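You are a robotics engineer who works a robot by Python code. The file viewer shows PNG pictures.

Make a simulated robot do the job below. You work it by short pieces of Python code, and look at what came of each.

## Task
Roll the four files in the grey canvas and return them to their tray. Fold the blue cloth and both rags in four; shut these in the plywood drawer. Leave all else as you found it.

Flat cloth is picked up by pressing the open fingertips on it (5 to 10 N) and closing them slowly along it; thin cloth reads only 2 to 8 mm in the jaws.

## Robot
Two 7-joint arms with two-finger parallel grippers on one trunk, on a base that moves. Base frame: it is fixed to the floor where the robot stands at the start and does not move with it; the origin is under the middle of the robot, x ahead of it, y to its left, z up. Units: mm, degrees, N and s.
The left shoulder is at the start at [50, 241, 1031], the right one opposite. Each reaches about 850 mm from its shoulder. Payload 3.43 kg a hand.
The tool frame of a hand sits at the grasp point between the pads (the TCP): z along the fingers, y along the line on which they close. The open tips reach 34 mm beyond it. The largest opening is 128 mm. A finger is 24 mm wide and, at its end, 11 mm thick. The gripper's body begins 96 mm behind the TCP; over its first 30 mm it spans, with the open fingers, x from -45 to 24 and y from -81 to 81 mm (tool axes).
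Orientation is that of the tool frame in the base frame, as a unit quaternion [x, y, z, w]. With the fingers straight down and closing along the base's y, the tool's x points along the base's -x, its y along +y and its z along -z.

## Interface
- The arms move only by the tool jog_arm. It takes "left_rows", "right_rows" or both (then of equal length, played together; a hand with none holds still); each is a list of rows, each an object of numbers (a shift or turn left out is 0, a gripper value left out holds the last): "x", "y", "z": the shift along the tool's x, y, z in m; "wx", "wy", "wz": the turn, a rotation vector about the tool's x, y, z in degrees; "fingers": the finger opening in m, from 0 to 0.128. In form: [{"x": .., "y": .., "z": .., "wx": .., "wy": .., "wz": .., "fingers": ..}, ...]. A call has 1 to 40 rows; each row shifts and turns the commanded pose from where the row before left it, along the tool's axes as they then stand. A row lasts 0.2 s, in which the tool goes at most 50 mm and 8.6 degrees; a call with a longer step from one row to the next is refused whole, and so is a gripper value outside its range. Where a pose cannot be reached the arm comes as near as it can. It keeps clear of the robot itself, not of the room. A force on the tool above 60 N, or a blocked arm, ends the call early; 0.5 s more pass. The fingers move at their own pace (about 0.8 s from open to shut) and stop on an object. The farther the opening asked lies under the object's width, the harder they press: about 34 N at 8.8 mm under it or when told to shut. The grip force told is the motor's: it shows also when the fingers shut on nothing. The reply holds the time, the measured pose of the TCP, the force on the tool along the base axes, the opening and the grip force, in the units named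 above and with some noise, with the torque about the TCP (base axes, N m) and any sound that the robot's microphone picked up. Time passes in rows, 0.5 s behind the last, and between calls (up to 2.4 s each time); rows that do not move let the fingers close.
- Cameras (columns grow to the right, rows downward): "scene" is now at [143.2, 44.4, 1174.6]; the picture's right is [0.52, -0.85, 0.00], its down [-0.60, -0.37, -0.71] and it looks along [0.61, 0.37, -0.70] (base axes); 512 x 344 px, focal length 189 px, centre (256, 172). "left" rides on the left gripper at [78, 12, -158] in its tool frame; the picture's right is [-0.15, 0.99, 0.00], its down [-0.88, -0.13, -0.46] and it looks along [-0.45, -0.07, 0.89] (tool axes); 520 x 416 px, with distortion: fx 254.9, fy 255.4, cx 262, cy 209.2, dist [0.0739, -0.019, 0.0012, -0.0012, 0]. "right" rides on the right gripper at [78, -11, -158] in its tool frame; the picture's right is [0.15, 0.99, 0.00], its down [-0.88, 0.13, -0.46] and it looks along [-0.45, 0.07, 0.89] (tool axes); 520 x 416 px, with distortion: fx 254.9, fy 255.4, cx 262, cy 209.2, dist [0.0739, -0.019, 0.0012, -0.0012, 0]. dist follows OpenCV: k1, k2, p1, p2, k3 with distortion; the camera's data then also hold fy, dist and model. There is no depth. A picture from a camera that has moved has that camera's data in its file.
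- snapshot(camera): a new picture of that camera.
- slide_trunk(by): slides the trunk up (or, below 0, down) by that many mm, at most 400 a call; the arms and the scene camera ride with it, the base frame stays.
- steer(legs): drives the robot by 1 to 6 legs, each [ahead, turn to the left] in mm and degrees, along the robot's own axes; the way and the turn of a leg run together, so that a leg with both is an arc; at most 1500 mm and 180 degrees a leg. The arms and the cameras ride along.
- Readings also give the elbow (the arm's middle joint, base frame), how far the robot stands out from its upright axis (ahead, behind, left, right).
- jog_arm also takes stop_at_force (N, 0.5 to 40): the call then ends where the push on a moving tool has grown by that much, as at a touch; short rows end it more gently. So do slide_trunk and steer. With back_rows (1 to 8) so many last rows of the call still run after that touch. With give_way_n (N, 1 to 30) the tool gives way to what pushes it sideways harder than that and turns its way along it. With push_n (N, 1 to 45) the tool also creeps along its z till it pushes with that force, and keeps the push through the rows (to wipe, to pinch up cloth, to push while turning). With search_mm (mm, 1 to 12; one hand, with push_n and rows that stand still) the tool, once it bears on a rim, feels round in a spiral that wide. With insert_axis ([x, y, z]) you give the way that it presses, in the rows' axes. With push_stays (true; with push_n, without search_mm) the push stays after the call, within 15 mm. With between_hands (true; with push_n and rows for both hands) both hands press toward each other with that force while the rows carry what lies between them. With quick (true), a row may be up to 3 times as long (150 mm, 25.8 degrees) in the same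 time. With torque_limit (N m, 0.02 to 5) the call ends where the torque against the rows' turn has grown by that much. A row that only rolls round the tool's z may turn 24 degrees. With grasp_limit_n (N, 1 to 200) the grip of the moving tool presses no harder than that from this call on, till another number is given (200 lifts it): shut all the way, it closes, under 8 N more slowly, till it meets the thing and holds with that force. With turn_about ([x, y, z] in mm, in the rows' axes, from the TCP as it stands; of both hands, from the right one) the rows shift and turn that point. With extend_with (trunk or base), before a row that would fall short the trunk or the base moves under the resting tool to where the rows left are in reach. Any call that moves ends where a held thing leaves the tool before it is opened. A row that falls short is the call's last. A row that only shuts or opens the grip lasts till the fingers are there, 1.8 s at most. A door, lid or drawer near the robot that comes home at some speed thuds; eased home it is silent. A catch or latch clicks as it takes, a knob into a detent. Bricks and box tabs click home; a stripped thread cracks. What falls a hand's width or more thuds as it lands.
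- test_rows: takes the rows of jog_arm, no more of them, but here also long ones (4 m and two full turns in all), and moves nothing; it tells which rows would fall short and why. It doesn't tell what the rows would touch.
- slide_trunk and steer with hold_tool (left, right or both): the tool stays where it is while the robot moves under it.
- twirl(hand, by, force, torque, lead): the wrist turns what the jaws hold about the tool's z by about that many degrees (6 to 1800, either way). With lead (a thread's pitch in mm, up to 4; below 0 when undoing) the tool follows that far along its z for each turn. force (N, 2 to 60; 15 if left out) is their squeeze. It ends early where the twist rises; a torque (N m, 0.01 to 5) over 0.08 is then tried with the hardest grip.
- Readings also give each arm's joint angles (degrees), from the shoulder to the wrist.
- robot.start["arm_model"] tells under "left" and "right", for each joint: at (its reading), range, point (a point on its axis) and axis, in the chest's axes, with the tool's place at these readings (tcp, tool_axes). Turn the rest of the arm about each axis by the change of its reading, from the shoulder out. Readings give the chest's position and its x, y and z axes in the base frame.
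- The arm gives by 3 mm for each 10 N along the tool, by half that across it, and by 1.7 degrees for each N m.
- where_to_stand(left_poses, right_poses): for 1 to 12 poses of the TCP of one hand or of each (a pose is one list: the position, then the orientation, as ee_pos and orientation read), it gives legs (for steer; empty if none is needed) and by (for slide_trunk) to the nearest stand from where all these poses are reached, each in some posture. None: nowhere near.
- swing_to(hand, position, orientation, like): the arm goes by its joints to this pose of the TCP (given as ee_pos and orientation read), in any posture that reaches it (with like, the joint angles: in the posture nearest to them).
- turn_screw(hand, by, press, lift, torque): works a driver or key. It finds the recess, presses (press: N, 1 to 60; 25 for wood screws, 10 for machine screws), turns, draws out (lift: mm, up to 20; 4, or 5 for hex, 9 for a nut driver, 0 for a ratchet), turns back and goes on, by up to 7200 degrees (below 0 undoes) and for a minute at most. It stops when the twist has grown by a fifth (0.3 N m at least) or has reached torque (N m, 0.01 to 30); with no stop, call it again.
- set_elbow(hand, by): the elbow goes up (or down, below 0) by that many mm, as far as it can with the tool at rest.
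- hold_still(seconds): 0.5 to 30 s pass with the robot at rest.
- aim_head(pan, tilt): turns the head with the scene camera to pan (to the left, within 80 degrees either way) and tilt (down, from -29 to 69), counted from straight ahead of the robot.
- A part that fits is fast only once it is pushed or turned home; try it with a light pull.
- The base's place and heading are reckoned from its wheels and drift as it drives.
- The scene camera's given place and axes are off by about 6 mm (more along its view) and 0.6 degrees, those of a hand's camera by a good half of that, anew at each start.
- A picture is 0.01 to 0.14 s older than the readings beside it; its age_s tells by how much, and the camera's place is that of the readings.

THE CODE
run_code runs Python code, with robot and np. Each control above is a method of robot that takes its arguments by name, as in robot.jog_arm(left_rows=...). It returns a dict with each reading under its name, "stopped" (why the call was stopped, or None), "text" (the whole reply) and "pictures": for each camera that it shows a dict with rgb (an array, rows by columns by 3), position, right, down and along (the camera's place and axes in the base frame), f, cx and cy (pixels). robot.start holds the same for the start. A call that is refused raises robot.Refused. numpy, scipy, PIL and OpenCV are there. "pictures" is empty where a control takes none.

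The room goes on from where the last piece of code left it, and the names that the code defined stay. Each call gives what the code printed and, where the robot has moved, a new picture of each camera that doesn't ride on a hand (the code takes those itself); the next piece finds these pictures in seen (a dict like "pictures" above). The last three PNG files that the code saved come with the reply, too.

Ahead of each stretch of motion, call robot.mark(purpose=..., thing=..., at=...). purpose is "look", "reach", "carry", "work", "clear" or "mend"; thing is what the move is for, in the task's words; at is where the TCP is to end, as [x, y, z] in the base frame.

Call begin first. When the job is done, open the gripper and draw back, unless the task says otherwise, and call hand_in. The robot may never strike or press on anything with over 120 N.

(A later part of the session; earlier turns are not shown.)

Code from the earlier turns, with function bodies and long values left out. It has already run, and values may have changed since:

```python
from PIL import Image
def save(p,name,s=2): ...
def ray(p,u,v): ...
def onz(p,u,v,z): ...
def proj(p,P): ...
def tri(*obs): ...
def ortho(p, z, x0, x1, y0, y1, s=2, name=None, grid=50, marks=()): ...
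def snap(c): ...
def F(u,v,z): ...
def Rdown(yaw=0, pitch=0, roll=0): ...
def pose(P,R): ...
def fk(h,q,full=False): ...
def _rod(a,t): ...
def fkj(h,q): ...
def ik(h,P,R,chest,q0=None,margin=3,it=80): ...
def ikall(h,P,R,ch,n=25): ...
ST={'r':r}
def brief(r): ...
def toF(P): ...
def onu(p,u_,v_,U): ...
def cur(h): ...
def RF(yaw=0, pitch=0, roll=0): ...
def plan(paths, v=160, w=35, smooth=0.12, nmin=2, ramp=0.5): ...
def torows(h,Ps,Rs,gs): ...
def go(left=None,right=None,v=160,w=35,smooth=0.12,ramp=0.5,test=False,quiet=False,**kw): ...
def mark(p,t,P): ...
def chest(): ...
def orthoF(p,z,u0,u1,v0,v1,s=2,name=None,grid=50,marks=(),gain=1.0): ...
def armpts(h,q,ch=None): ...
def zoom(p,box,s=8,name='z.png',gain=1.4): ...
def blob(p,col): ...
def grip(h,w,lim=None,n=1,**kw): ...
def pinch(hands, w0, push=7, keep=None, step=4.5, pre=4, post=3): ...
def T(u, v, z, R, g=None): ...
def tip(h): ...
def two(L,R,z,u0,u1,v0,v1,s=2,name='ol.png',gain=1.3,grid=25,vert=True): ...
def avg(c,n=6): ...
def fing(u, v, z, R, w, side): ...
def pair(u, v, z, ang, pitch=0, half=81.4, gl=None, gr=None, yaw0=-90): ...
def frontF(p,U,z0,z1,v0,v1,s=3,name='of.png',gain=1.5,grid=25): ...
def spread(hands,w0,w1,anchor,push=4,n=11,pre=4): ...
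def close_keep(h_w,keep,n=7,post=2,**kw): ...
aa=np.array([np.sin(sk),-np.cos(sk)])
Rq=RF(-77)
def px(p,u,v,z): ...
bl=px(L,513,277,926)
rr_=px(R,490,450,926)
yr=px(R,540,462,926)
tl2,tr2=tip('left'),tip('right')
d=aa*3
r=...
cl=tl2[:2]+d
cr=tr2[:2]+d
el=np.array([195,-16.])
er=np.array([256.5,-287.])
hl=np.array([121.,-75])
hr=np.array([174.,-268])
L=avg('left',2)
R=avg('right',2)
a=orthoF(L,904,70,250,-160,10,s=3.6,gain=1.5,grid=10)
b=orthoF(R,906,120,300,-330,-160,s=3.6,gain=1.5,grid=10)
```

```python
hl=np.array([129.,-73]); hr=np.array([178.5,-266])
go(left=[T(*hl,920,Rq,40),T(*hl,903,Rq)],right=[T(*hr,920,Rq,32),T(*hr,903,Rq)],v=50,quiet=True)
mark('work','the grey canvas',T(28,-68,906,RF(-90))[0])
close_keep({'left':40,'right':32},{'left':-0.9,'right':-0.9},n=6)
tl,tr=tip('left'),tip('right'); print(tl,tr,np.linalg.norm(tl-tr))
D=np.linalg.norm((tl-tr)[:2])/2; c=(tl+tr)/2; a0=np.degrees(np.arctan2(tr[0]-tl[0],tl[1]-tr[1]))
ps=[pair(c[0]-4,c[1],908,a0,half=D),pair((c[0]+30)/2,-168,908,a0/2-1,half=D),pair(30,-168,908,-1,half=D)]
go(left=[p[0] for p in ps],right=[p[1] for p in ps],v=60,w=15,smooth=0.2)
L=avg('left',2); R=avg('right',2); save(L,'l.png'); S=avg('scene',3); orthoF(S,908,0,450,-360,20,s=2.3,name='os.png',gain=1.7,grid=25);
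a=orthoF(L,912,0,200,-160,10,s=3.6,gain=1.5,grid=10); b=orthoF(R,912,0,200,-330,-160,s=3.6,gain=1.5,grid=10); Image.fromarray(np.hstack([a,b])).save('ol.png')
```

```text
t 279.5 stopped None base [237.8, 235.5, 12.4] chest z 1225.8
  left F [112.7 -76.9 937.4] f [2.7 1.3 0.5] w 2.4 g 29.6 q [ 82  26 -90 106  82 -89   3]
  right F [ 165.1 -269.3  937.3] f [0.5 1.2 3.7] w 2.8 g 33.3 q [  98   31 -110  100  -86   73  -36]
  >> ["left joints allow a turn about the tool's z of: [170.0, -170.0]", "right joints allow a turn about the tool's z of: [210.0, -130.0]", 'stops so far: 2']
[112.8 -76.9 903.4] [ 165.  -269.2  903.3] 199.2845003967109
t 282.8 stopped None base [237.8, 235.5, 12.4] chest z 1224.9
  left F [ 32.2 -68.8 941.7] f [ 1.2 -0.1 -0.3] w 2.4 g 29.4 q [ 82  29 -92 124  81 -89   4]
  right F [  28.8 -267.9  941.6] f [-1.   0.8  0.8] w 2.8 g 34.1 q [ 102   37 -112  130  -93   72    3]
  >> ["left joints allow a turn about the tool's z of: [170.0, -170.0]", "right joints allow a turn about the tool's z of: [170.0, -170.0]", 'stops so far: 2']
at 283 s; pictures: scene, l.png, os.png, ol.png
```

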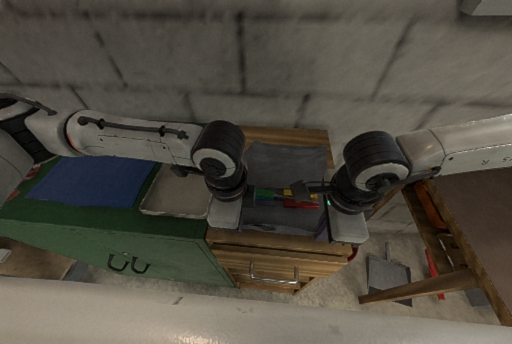

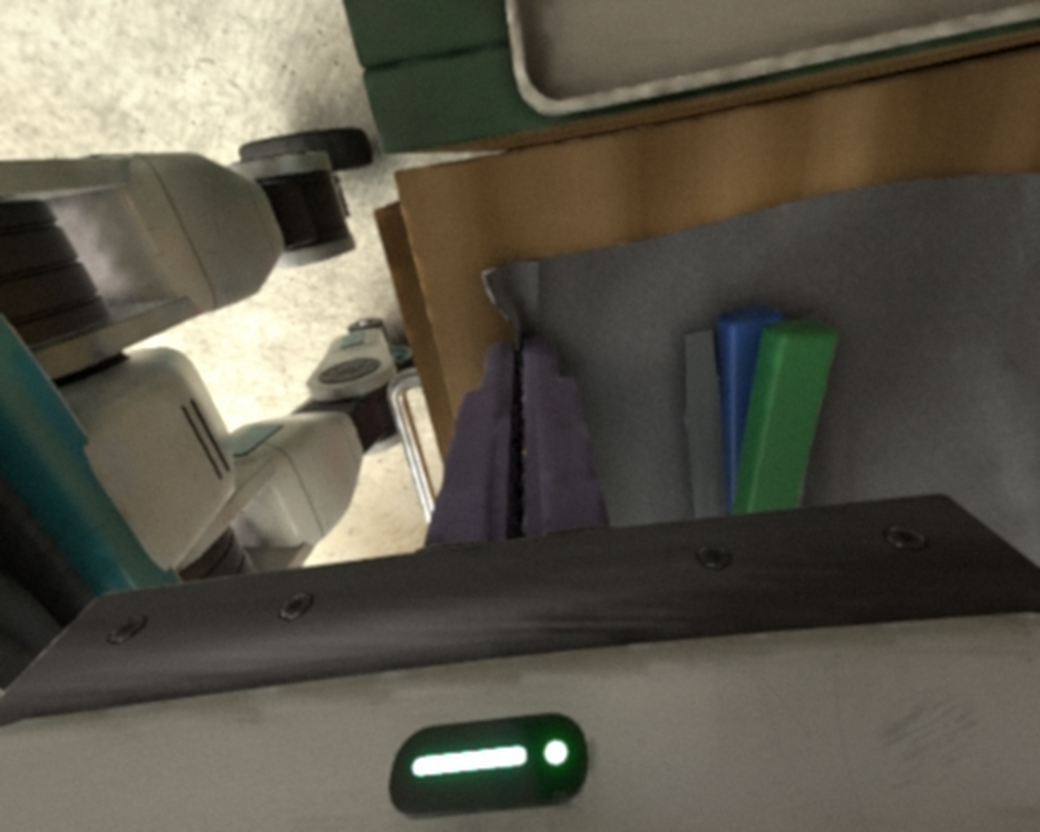

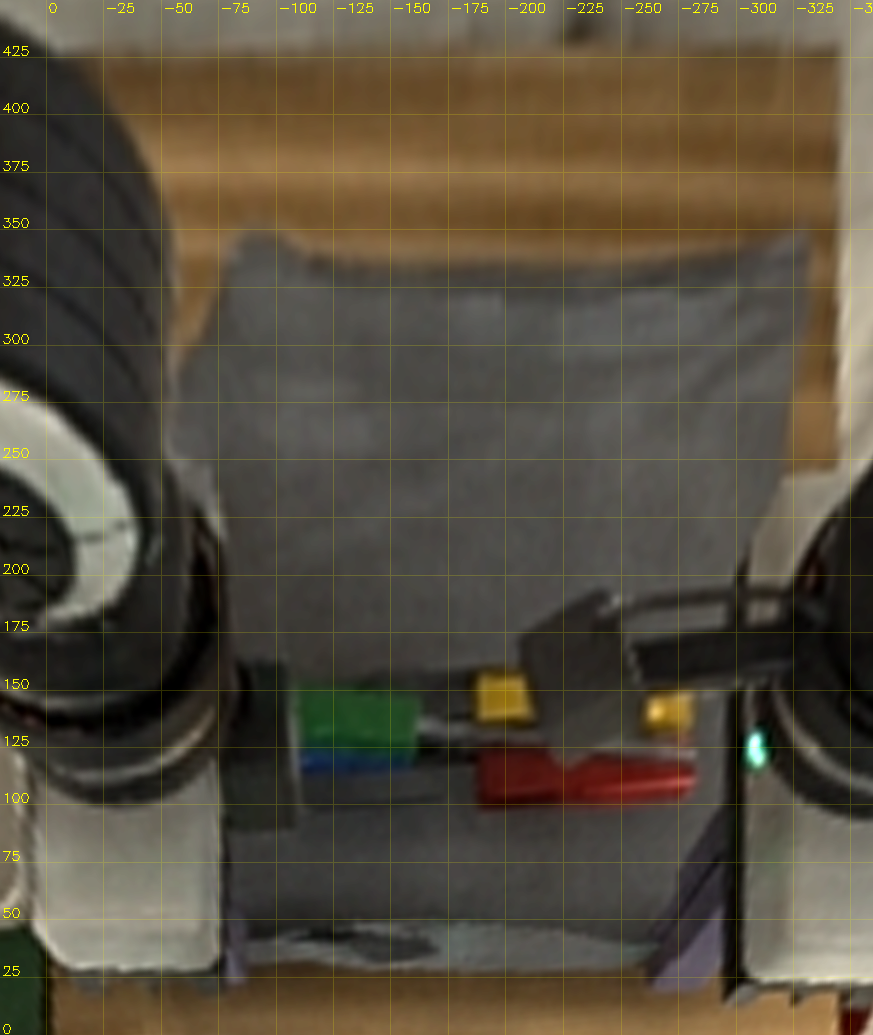

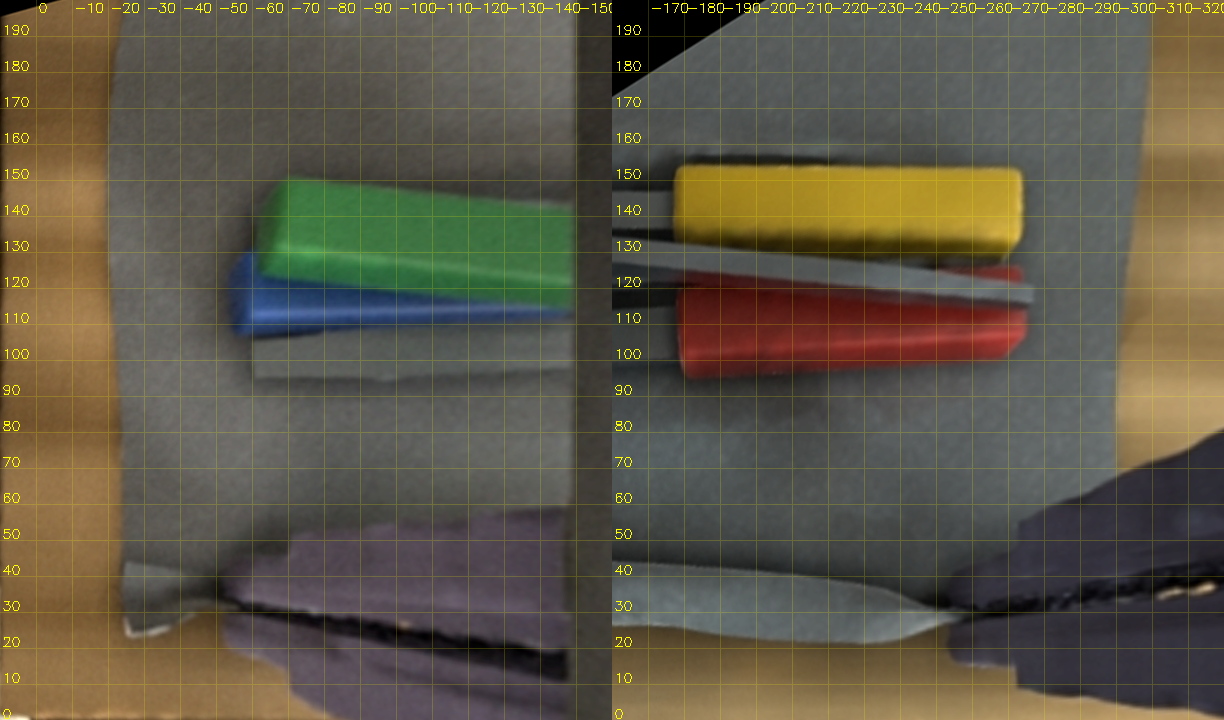

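```python
al=[(42,925,-2),(62,948,-6),(95,962,-12),(122,955,-20),(142,941,-27)]
ar=[(40,925,-2),(62,950,-6),(97,965,-12),(128,955,-20),(152,932,-27)]
lw=[T(u,-68.5,z,RF(-90,p)) for u,z,p in al]; rw=[T(u,-267.5,z,RF(-90,p)) for u,z,p in ar]
t=go(left=lw,right=rw,test=True,v=60,w=20)
if 'every row is in reach' in t['text']:
    mark('work','the grey canvas',lw[-1][0])
    go(left=lw,right=rw,v=60,w=20)
    L=snap('left'); R=snap('right'); save(L,'l.png'); save(R,'r.png'); S=avg('scene',3); zoom(S,(200,120,370,260),s=6)
```

```text
17 rows; every row is in reach
t 286.8 stopped None base [237.8, 235.4, 12.4] chest z 1225.5
  left F [156.4 -69.  971.4] f [-1.2  0.5  0.4] w 2.4 g 29.5 q [  82   14  -85   66  104 -106  -36]
  right F [ 167.2 -267.6  960.8] f [-2.7  1.9  3.5] w 2.4 g 34.1 q [  93   20 -106   68  -62   96  -44]
  >> ["left joints allow a turn about the tool's z of: [130.0, -230.0]", "right joints allow a turn about the tool's z of: [230.0, -130.0]", 'stops so far: 2']
at 287 s; pictures: scene, l.png, r.png, z.png
```

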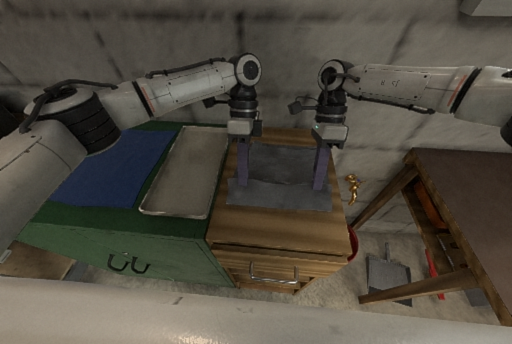

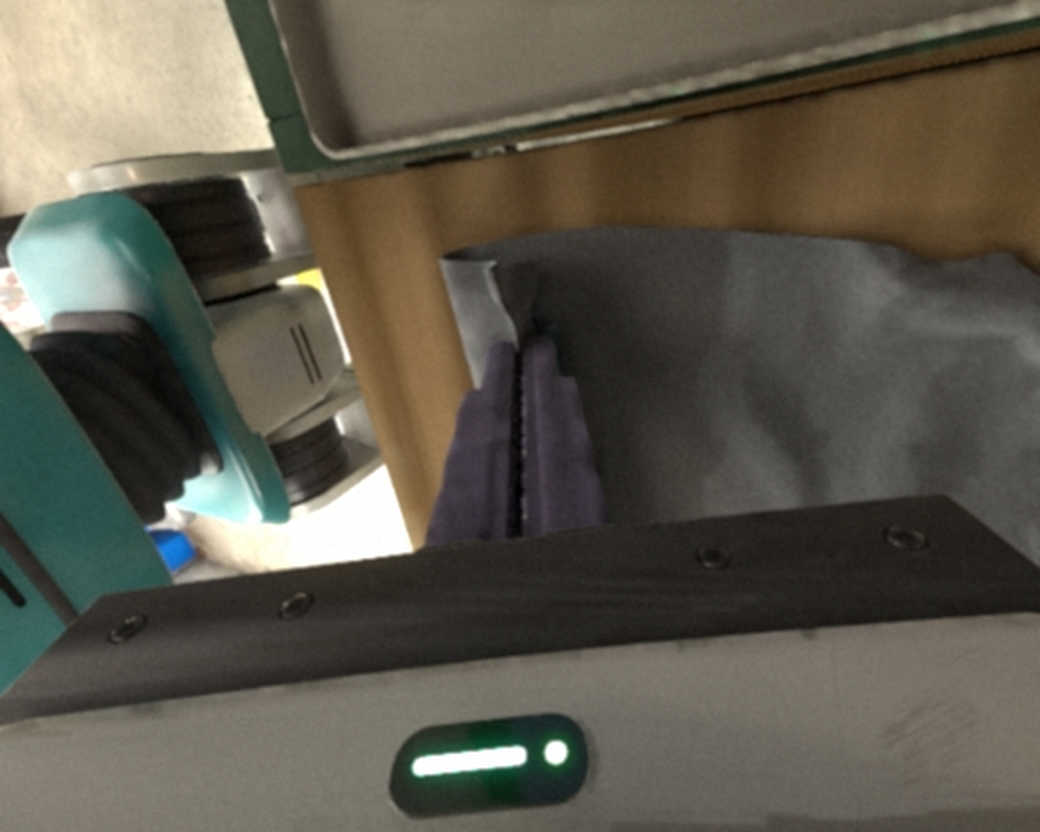

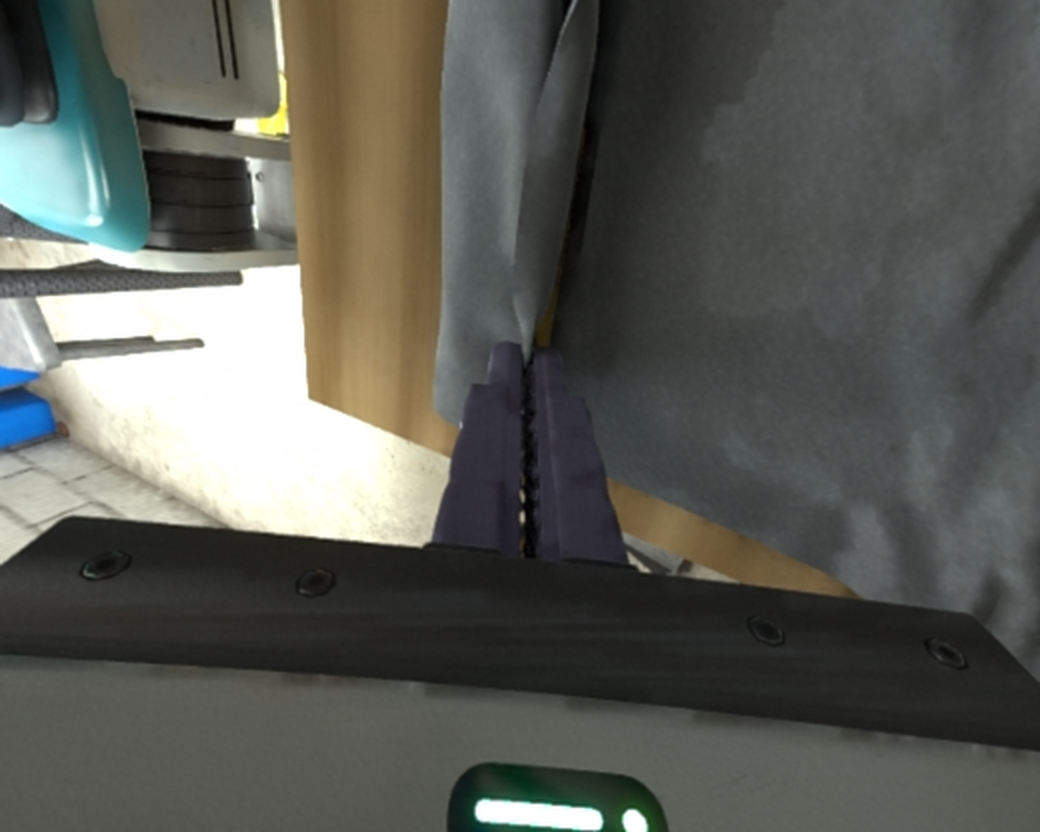

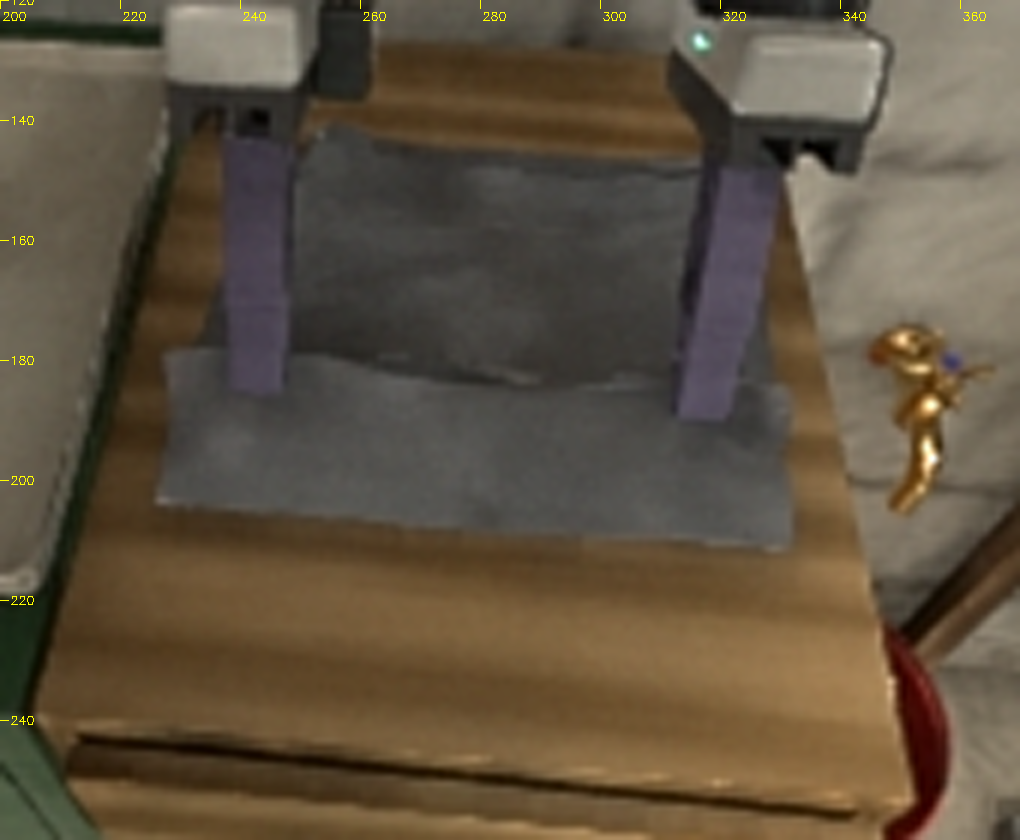

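```python
import inspect
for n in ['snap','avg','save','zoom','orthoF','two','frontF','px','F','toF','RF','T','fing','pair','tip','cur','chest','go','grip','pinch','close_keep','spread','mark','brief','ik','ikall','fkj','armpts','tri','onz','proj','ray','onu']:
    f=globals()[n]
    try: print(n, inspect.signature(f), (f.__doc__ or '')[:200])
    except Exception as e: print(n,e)
print(tip('left'),tip('right'))
L=snap('left');R=snap('right');S=snap('scene')
save(L,'L.png',2);save(R,'R.png',2);save(S,'S.png',2)
```

```text
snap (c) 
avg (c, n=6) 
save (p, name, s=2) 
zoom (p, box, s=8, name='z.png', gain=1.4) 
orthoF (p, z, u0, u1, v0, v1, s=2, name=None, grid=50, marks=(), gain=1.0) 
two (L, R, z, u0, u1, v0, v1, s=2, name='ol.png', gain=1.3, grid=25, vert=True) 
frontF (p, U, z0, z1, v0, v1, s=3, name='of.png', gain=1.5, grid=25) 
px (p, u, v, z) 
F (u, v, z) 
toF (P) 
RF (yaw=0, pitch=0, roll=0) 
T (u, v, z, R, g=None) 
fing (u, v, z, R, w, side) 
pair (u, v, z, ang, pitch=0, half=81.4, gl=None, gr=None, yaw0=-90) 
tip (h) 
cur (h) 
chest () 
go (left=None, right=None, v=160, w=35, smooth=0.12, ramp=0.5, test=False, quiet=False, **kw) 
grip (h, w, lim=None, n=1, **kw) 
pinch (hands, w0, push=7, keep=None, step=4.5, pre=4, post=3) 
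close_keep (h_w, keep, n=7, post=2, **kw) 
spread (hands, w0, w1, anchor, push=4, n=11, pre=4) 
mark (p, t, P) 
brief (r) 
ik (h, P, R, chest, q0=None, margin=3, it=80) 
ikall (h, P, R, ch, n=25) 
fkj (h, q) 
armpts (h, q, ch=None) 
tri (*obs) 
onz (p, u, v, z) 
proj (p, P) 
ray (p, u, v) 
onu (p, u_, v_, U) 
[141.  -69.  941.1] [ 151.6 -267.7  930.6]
at 287 s; pictures: L.png, R.png, S.png
```

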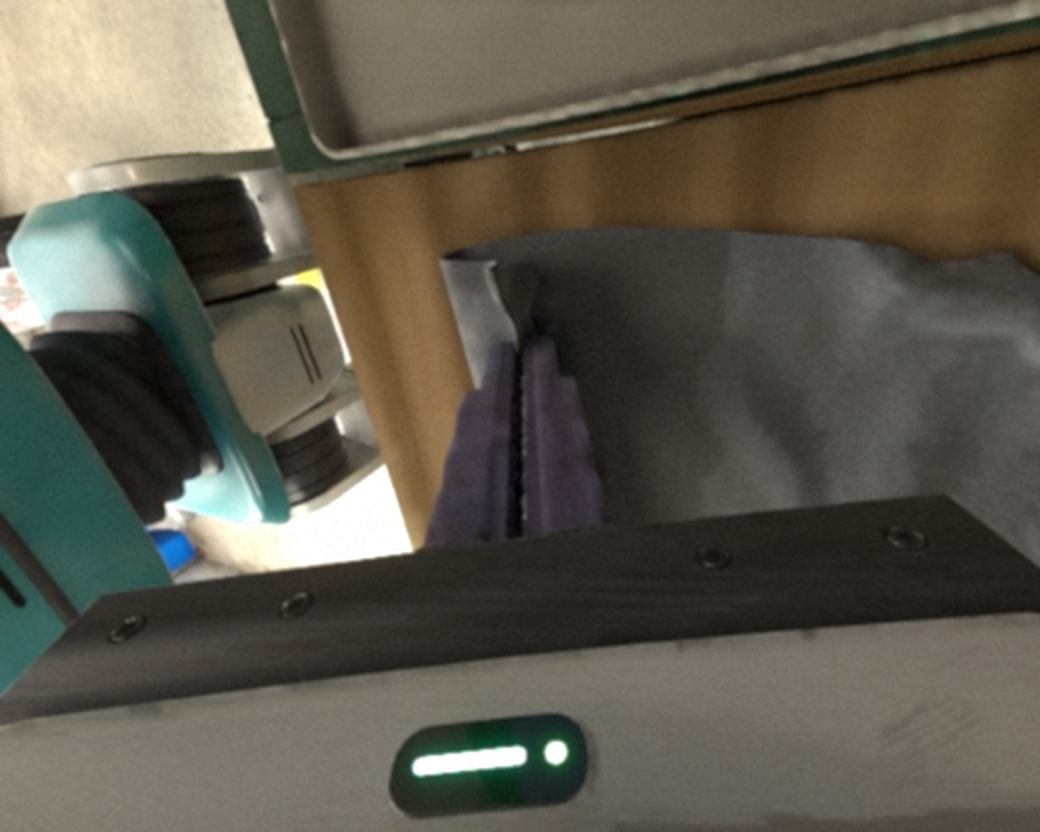

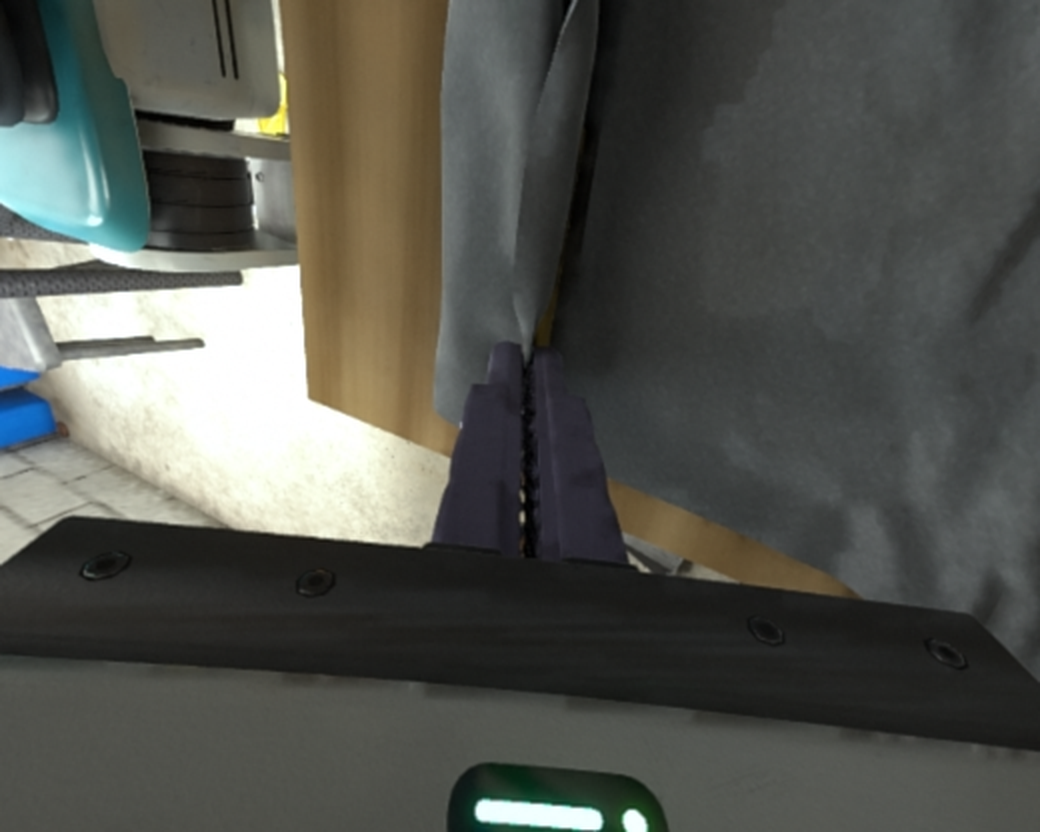

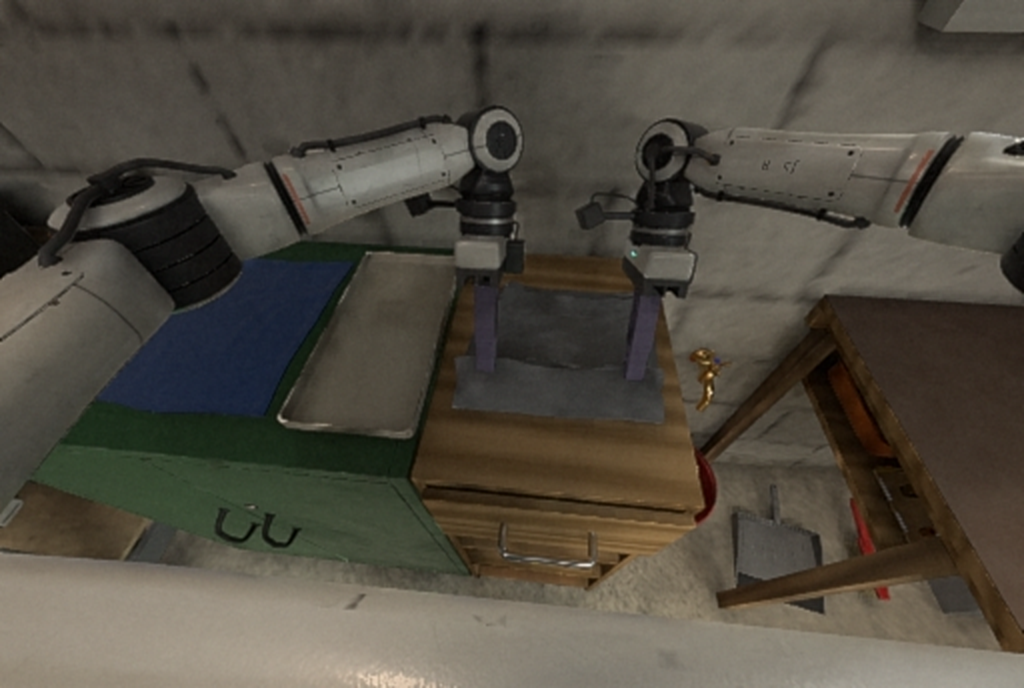

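```python
Lw=[T(160,-69,962,RF(-90,-22),20),T(230,-80,975,RF(-90,-8),30),T(312,-95,955,RF(-90,6),36)]
Rw=[T(170,-268,955,RF(-90,-22),20),T(236,-275,975,RF(-90,-8),30),T(316,-285,955,RF(-90,6),36)]
print(go(left=Lw,right=Rw,test=True))
```

```text
8 rows; every row is in reach
{'stopped': None, 'text': 'every row is in reach', 'every row is in reach': '', 'pictures': {}}
at 287 s; pictures: scene
```

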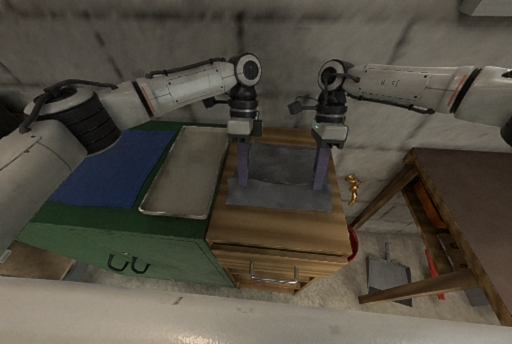

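```python
mark('clear','grey canvas',Lw[0][0])
grip('both',20)
mark('reach','grey canvas',Lw[-1][0])
go(left=Lw,right=Rw,v=150,w=30)
L=avg('left',3);R=avg('right',3);S=avg('scene',3)
two(L,R,905,40,430,-360,20,s=2,name='ol.png',vert=False)
save(L,'L.png',2);save(R,'R.png',2)
```

```text
t 287.5 stopped None base [237.8, 235.5, 12.4] chest z 1225.5
  left F [156.6 -68.8 971.2] f [-0.8  0.7  1.2] w 20.3 g 0.1 q [  82   14  -85   66  104 -106  -36]
  right F [ 167.4 -267.7  960.9] f [-2.4  1.9  3.6] w 19.6 g 0.1 q [  93   20 -106   68  -62   96  -44]
  >> ["left joints allow a turn about the tool's z of: [130.0, -230.0]", "right joints allow a turn about the tool's z of: [230.0, -130.0]", 'stops so far: 2']
t 289.8 stopped None base [237.8, 235.4, 12.4] chest z 1224.9
  left F [308.8 -95.1 989. ] f [-1.1  0.1 -1.5] w 36.4 g 0.0 q [ 90   7 -89  55  85 -86 -42]
  right F [ 312.6 -286.1  989.1] f [-1.9  0.6  1. ] w 35.7 g 0.0 q [  99   21 -108   66  -80   76  -46]
  >> ["left joints allow a turn about the tool's z of: [130.0, -210.0]", "right joints allow a turn about the tool's z of: [220.0, -120.0]", 'stops so far: 2']
at 290 s; pictures: scene, ol.png, L.png, R.png
```

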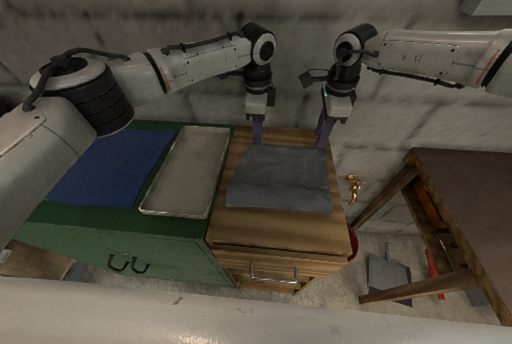

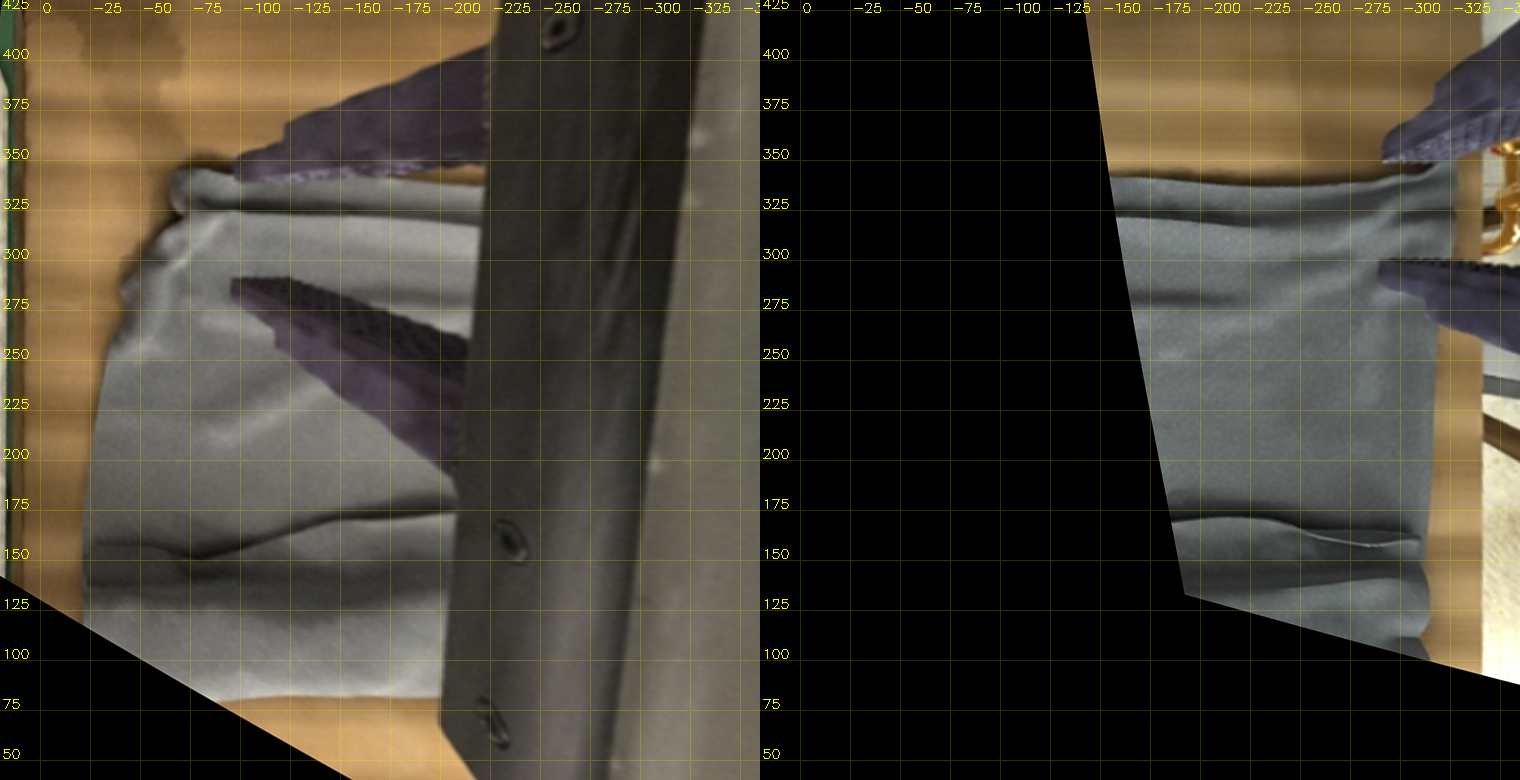

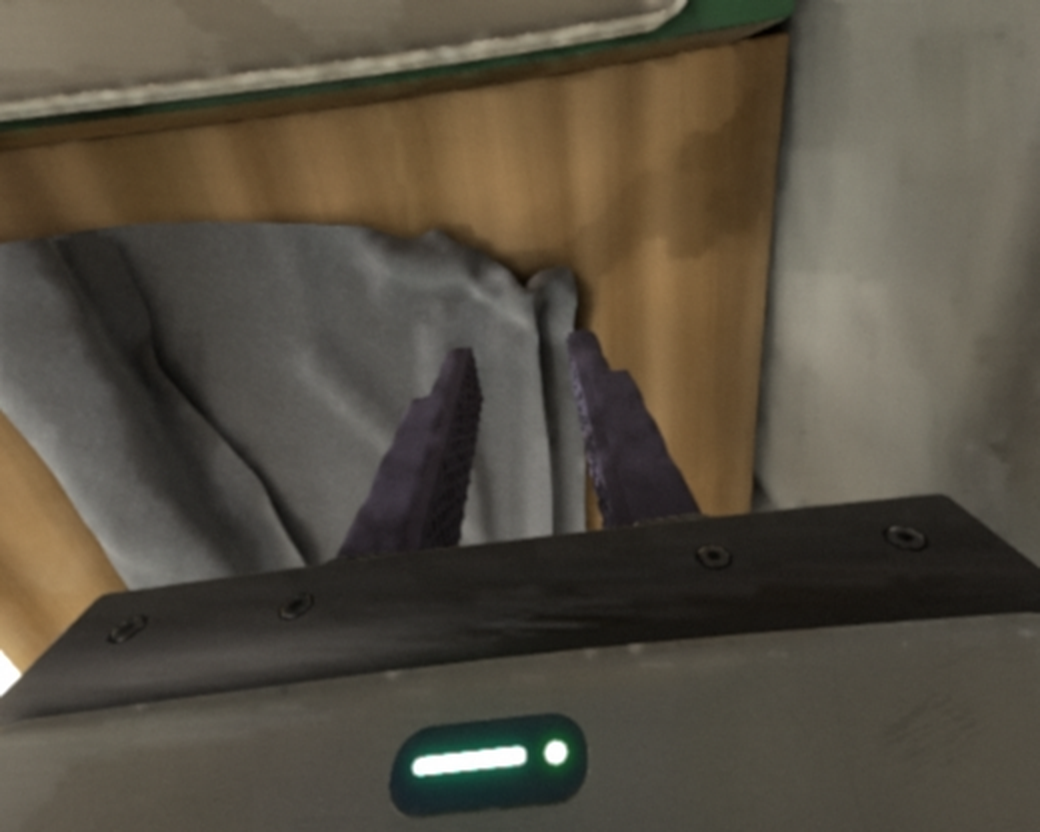

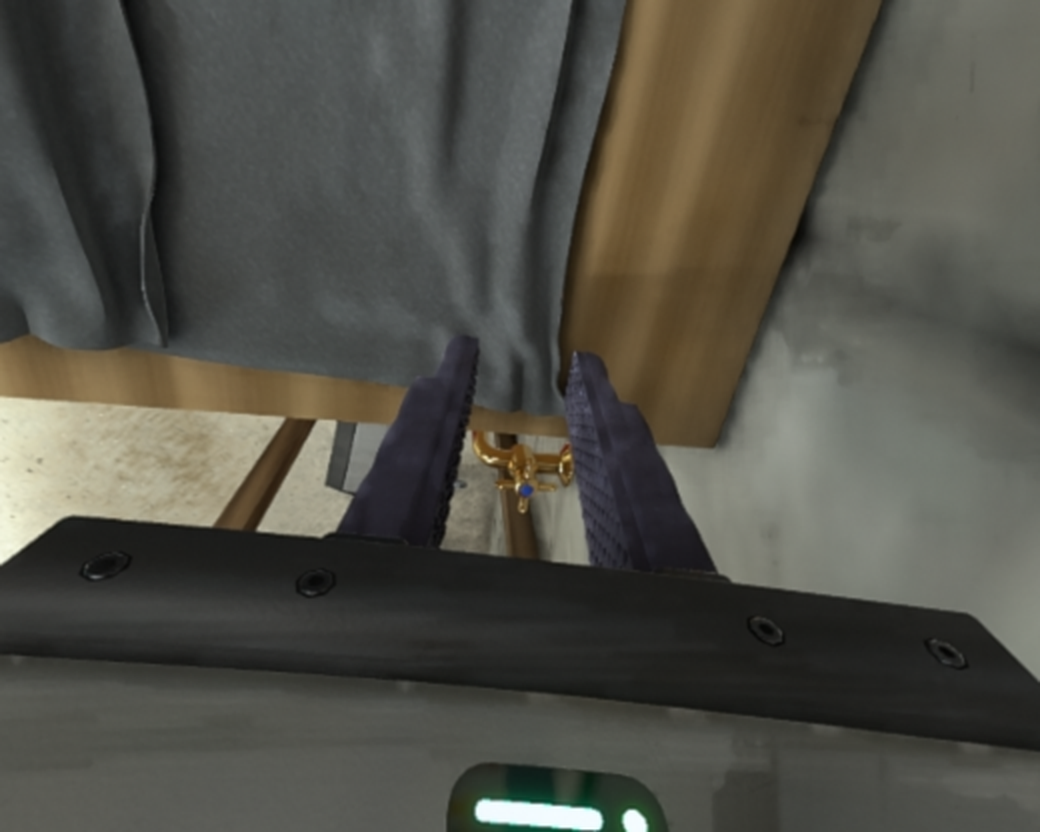

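```python
R0=RF(-90,0)
Lw=[T(329,-97,925,R0,38),T(330,-97,903.5,R0,38)]
Rw=[T(327,-289,925,R0,38),T(328,-289,903.5,R0,38)]
t=go(left=Lw,right=Rw,test=True)
if 'every row' in t['text']:
    mark('reach','grey canvas',Lw[-1][0])
    go(left=Lw,right=Rw,v=70,w=25,ramp=0.4)
    L=avg('left',3);R=avg('right',3)
    save(L,'L.png',2);save(R,'R.png',2)
```

```text
4 rows; every row is in reach
t 291.5 stopped None base [237.8, 235.5, 12.4] chest z 1224.9
  left F [330.3 -96.2 937. ] f [ 0.8 -0.8  1.2] w 36.4 g 0.1 q [ 84  -7 -88  24  86 -86 -59]
  right F [ 327.8 -288.6  937.1] f [0.1 0.8 1.5] w 38.5 g 0.1 q [  92   13 -107   47  -77   79  -57]
  >> ["left joints allow a turn about the tool's z of: [110.0, -230.0]", "right joints allow a turn about the tool's z of: [230.0, -110.0]", 'stops so far: 2']
at 292 s; pictures: scene, L.png, R.png
```

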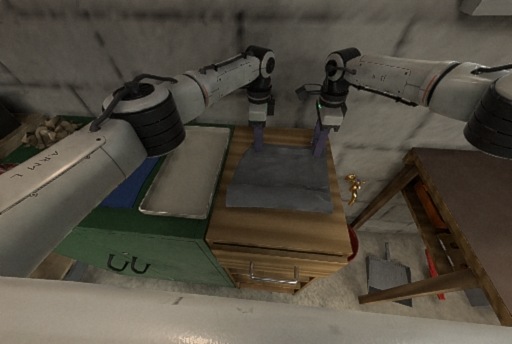

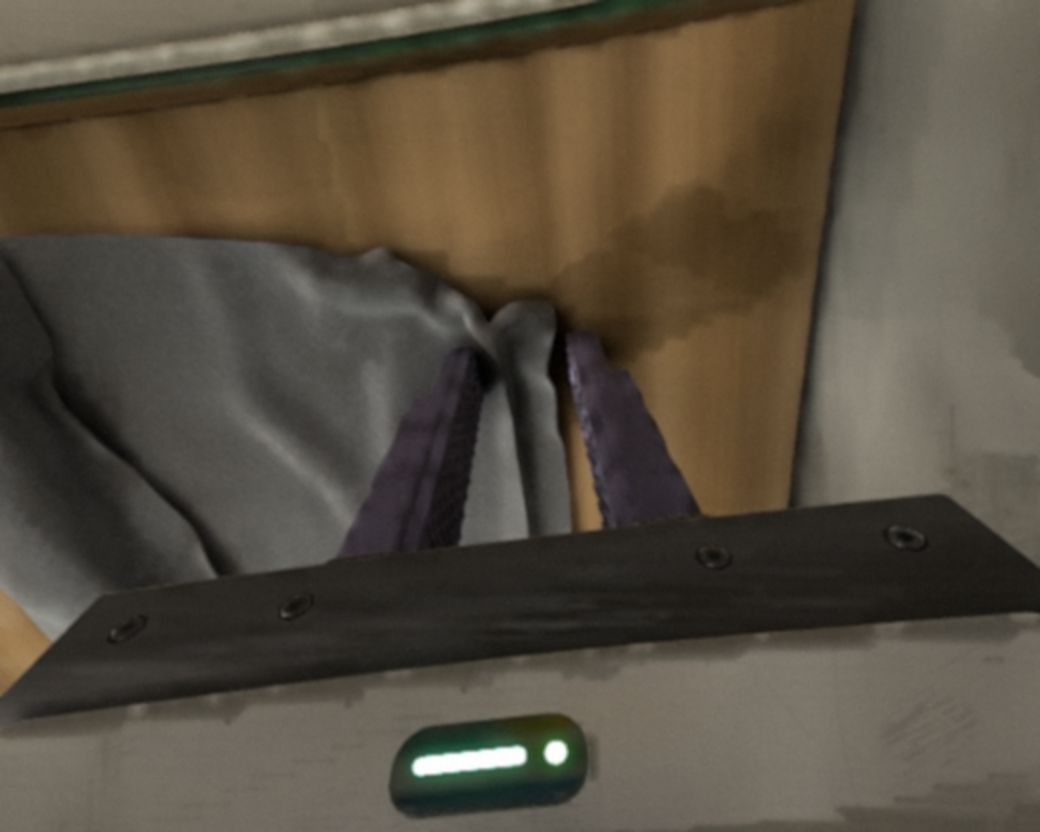

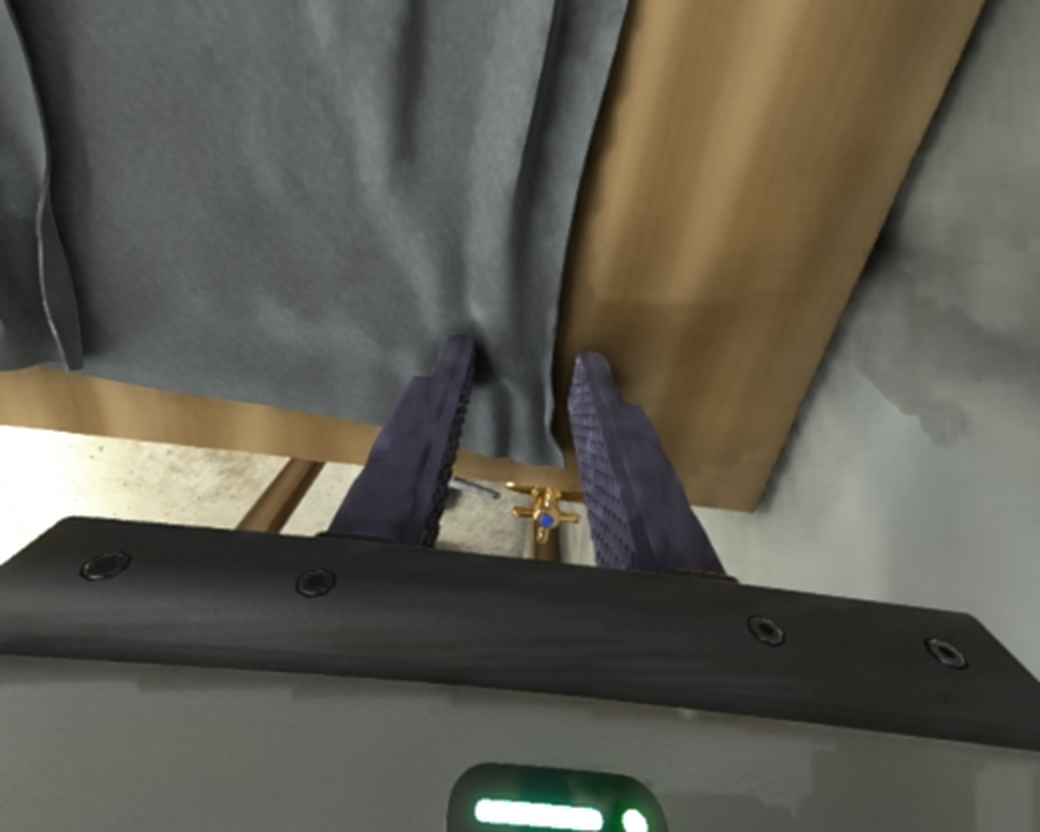

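```python
mark('work','grey canvas',F(314,-97,937))
close_keep({'left':36.4,'right':38.5},{'left':-1,'right':-1},n=6,post=2)
L=avg('left',2);R=avg('right',2)
save(L,'L.png',2);save(R,'R.png',2)
print(tip('left'),tip('right'))
```

```text
t 293.2 stopped None base [237.8, 235.5, 12.4] chest z 1224.9
  left F [313.5 -97.1 939.5] f [ 1.5 -2.   5. ] w 2.8 g 24.5 q [ 84   0 -88  40  85 -86 -51]
  right F [ 310.  -288.2  938. ] f [-0.3  2.1  1.1] w 8.8 g 4.7 q [  93   16 -108   56  -78   78  -52]
  >> ["left joints allow a turn about the tool's z of: [120.0, -220.0]", "right joints allow a turn about the tool's z of: [230.0, -120.0]", 'stops so far: 2']
[313.8 -97.2 905.5] [ 309.9 -288.4  904. ]
at 293 s; pictures: scene, L.png, R.png
```

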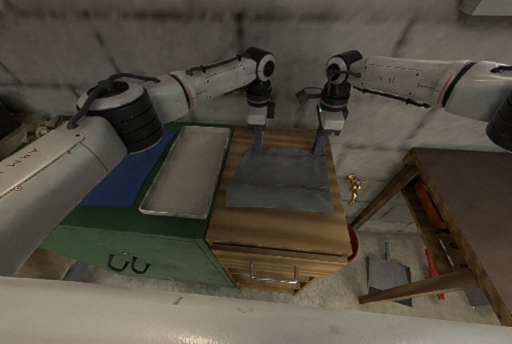

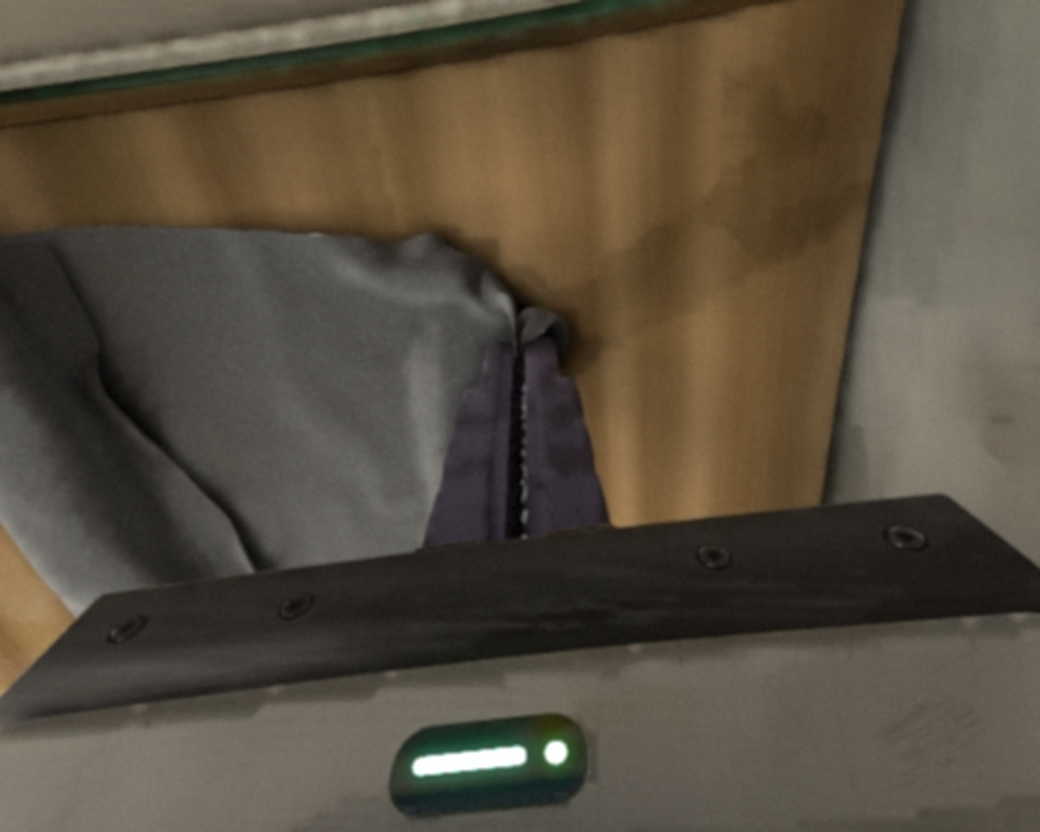

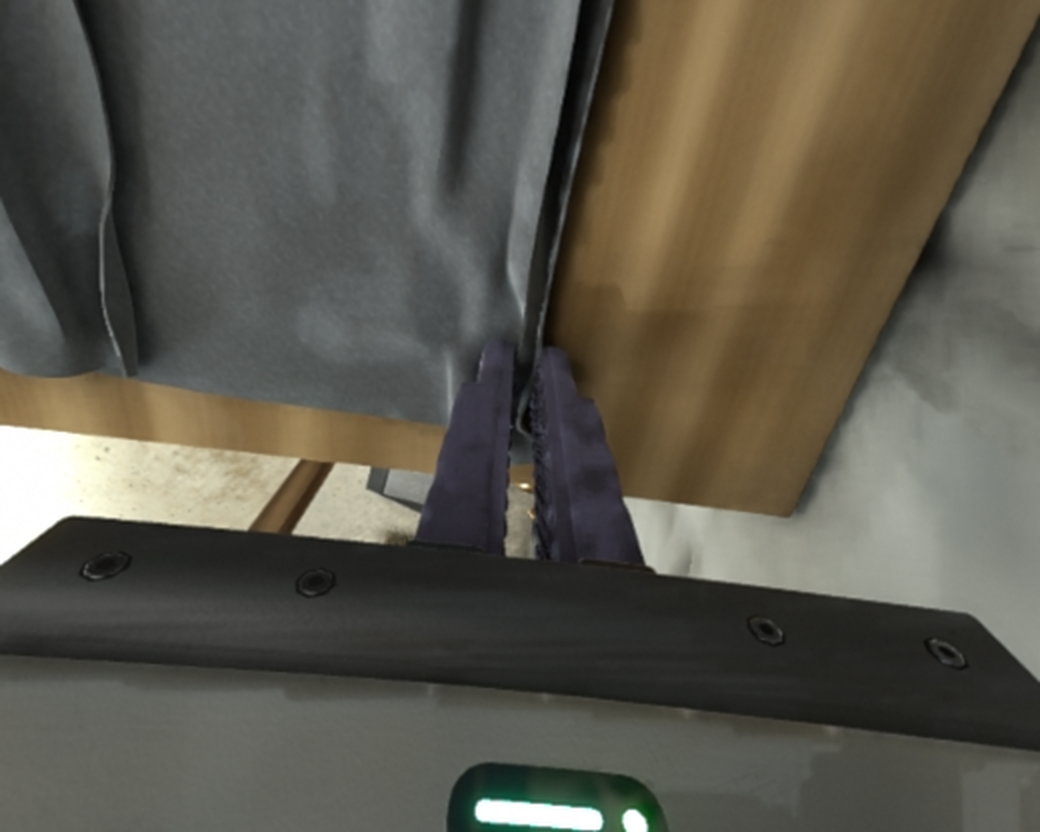

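```python
def LR(u,dv,z,p,g=0): return T(u+2,-97+dv,z,RF(-90,p),g),T(u-2,-288+dv,z,RF(-90,p),g)
w=[LR(308,0,915,1),LR(288,3,950,4),LR(240,8,1000,10),LR(160,14,1025,18),LR(100,17,1015,22)]
Lw=[x[0] for x in w];Rw=[x[1] for x in w]
t=go(left=Lw,right=Rw,test=True)
if 'every row' in t['text']:
    mark('work','grey canvas',Lw[-1][0])
    go(left=Lw,right=Rw,v=110,w=25,ramp=0.6)
    L=avg('left',2);R=avg('right',2);S=avg('scene',3)
    save(L,'L.png',2);save(R,'R.png',2);zoom(S,(190,110,370,250),5,'S.png')
```

```text
12 rows; every row is in reach
t 296.8 stopped None base [237.8, 235.5, 12.4] chest z 1225.0
  left F [  90.3  -80.4 1046.3] f [ 0.6 -1.3 -1. ] w 2.8 g 24.4 q [ 98  26 -88 127  78 -94  10]
  right F [  85.3 -271.8 1046.6] f [-0.2  0.8 -0.5] w 2.8 g 27.3 q [ 119   39 -109  137  -97   76    8]
  >> ["left joints allow a turn about the tool's z of: [180.0, -170.0]", "right joints allow a turn about the tool's z of: [160.0, -180.0]", 'stops so far: 2']
at 297 s; pictures: scene, L.png, R.png, S.png
```

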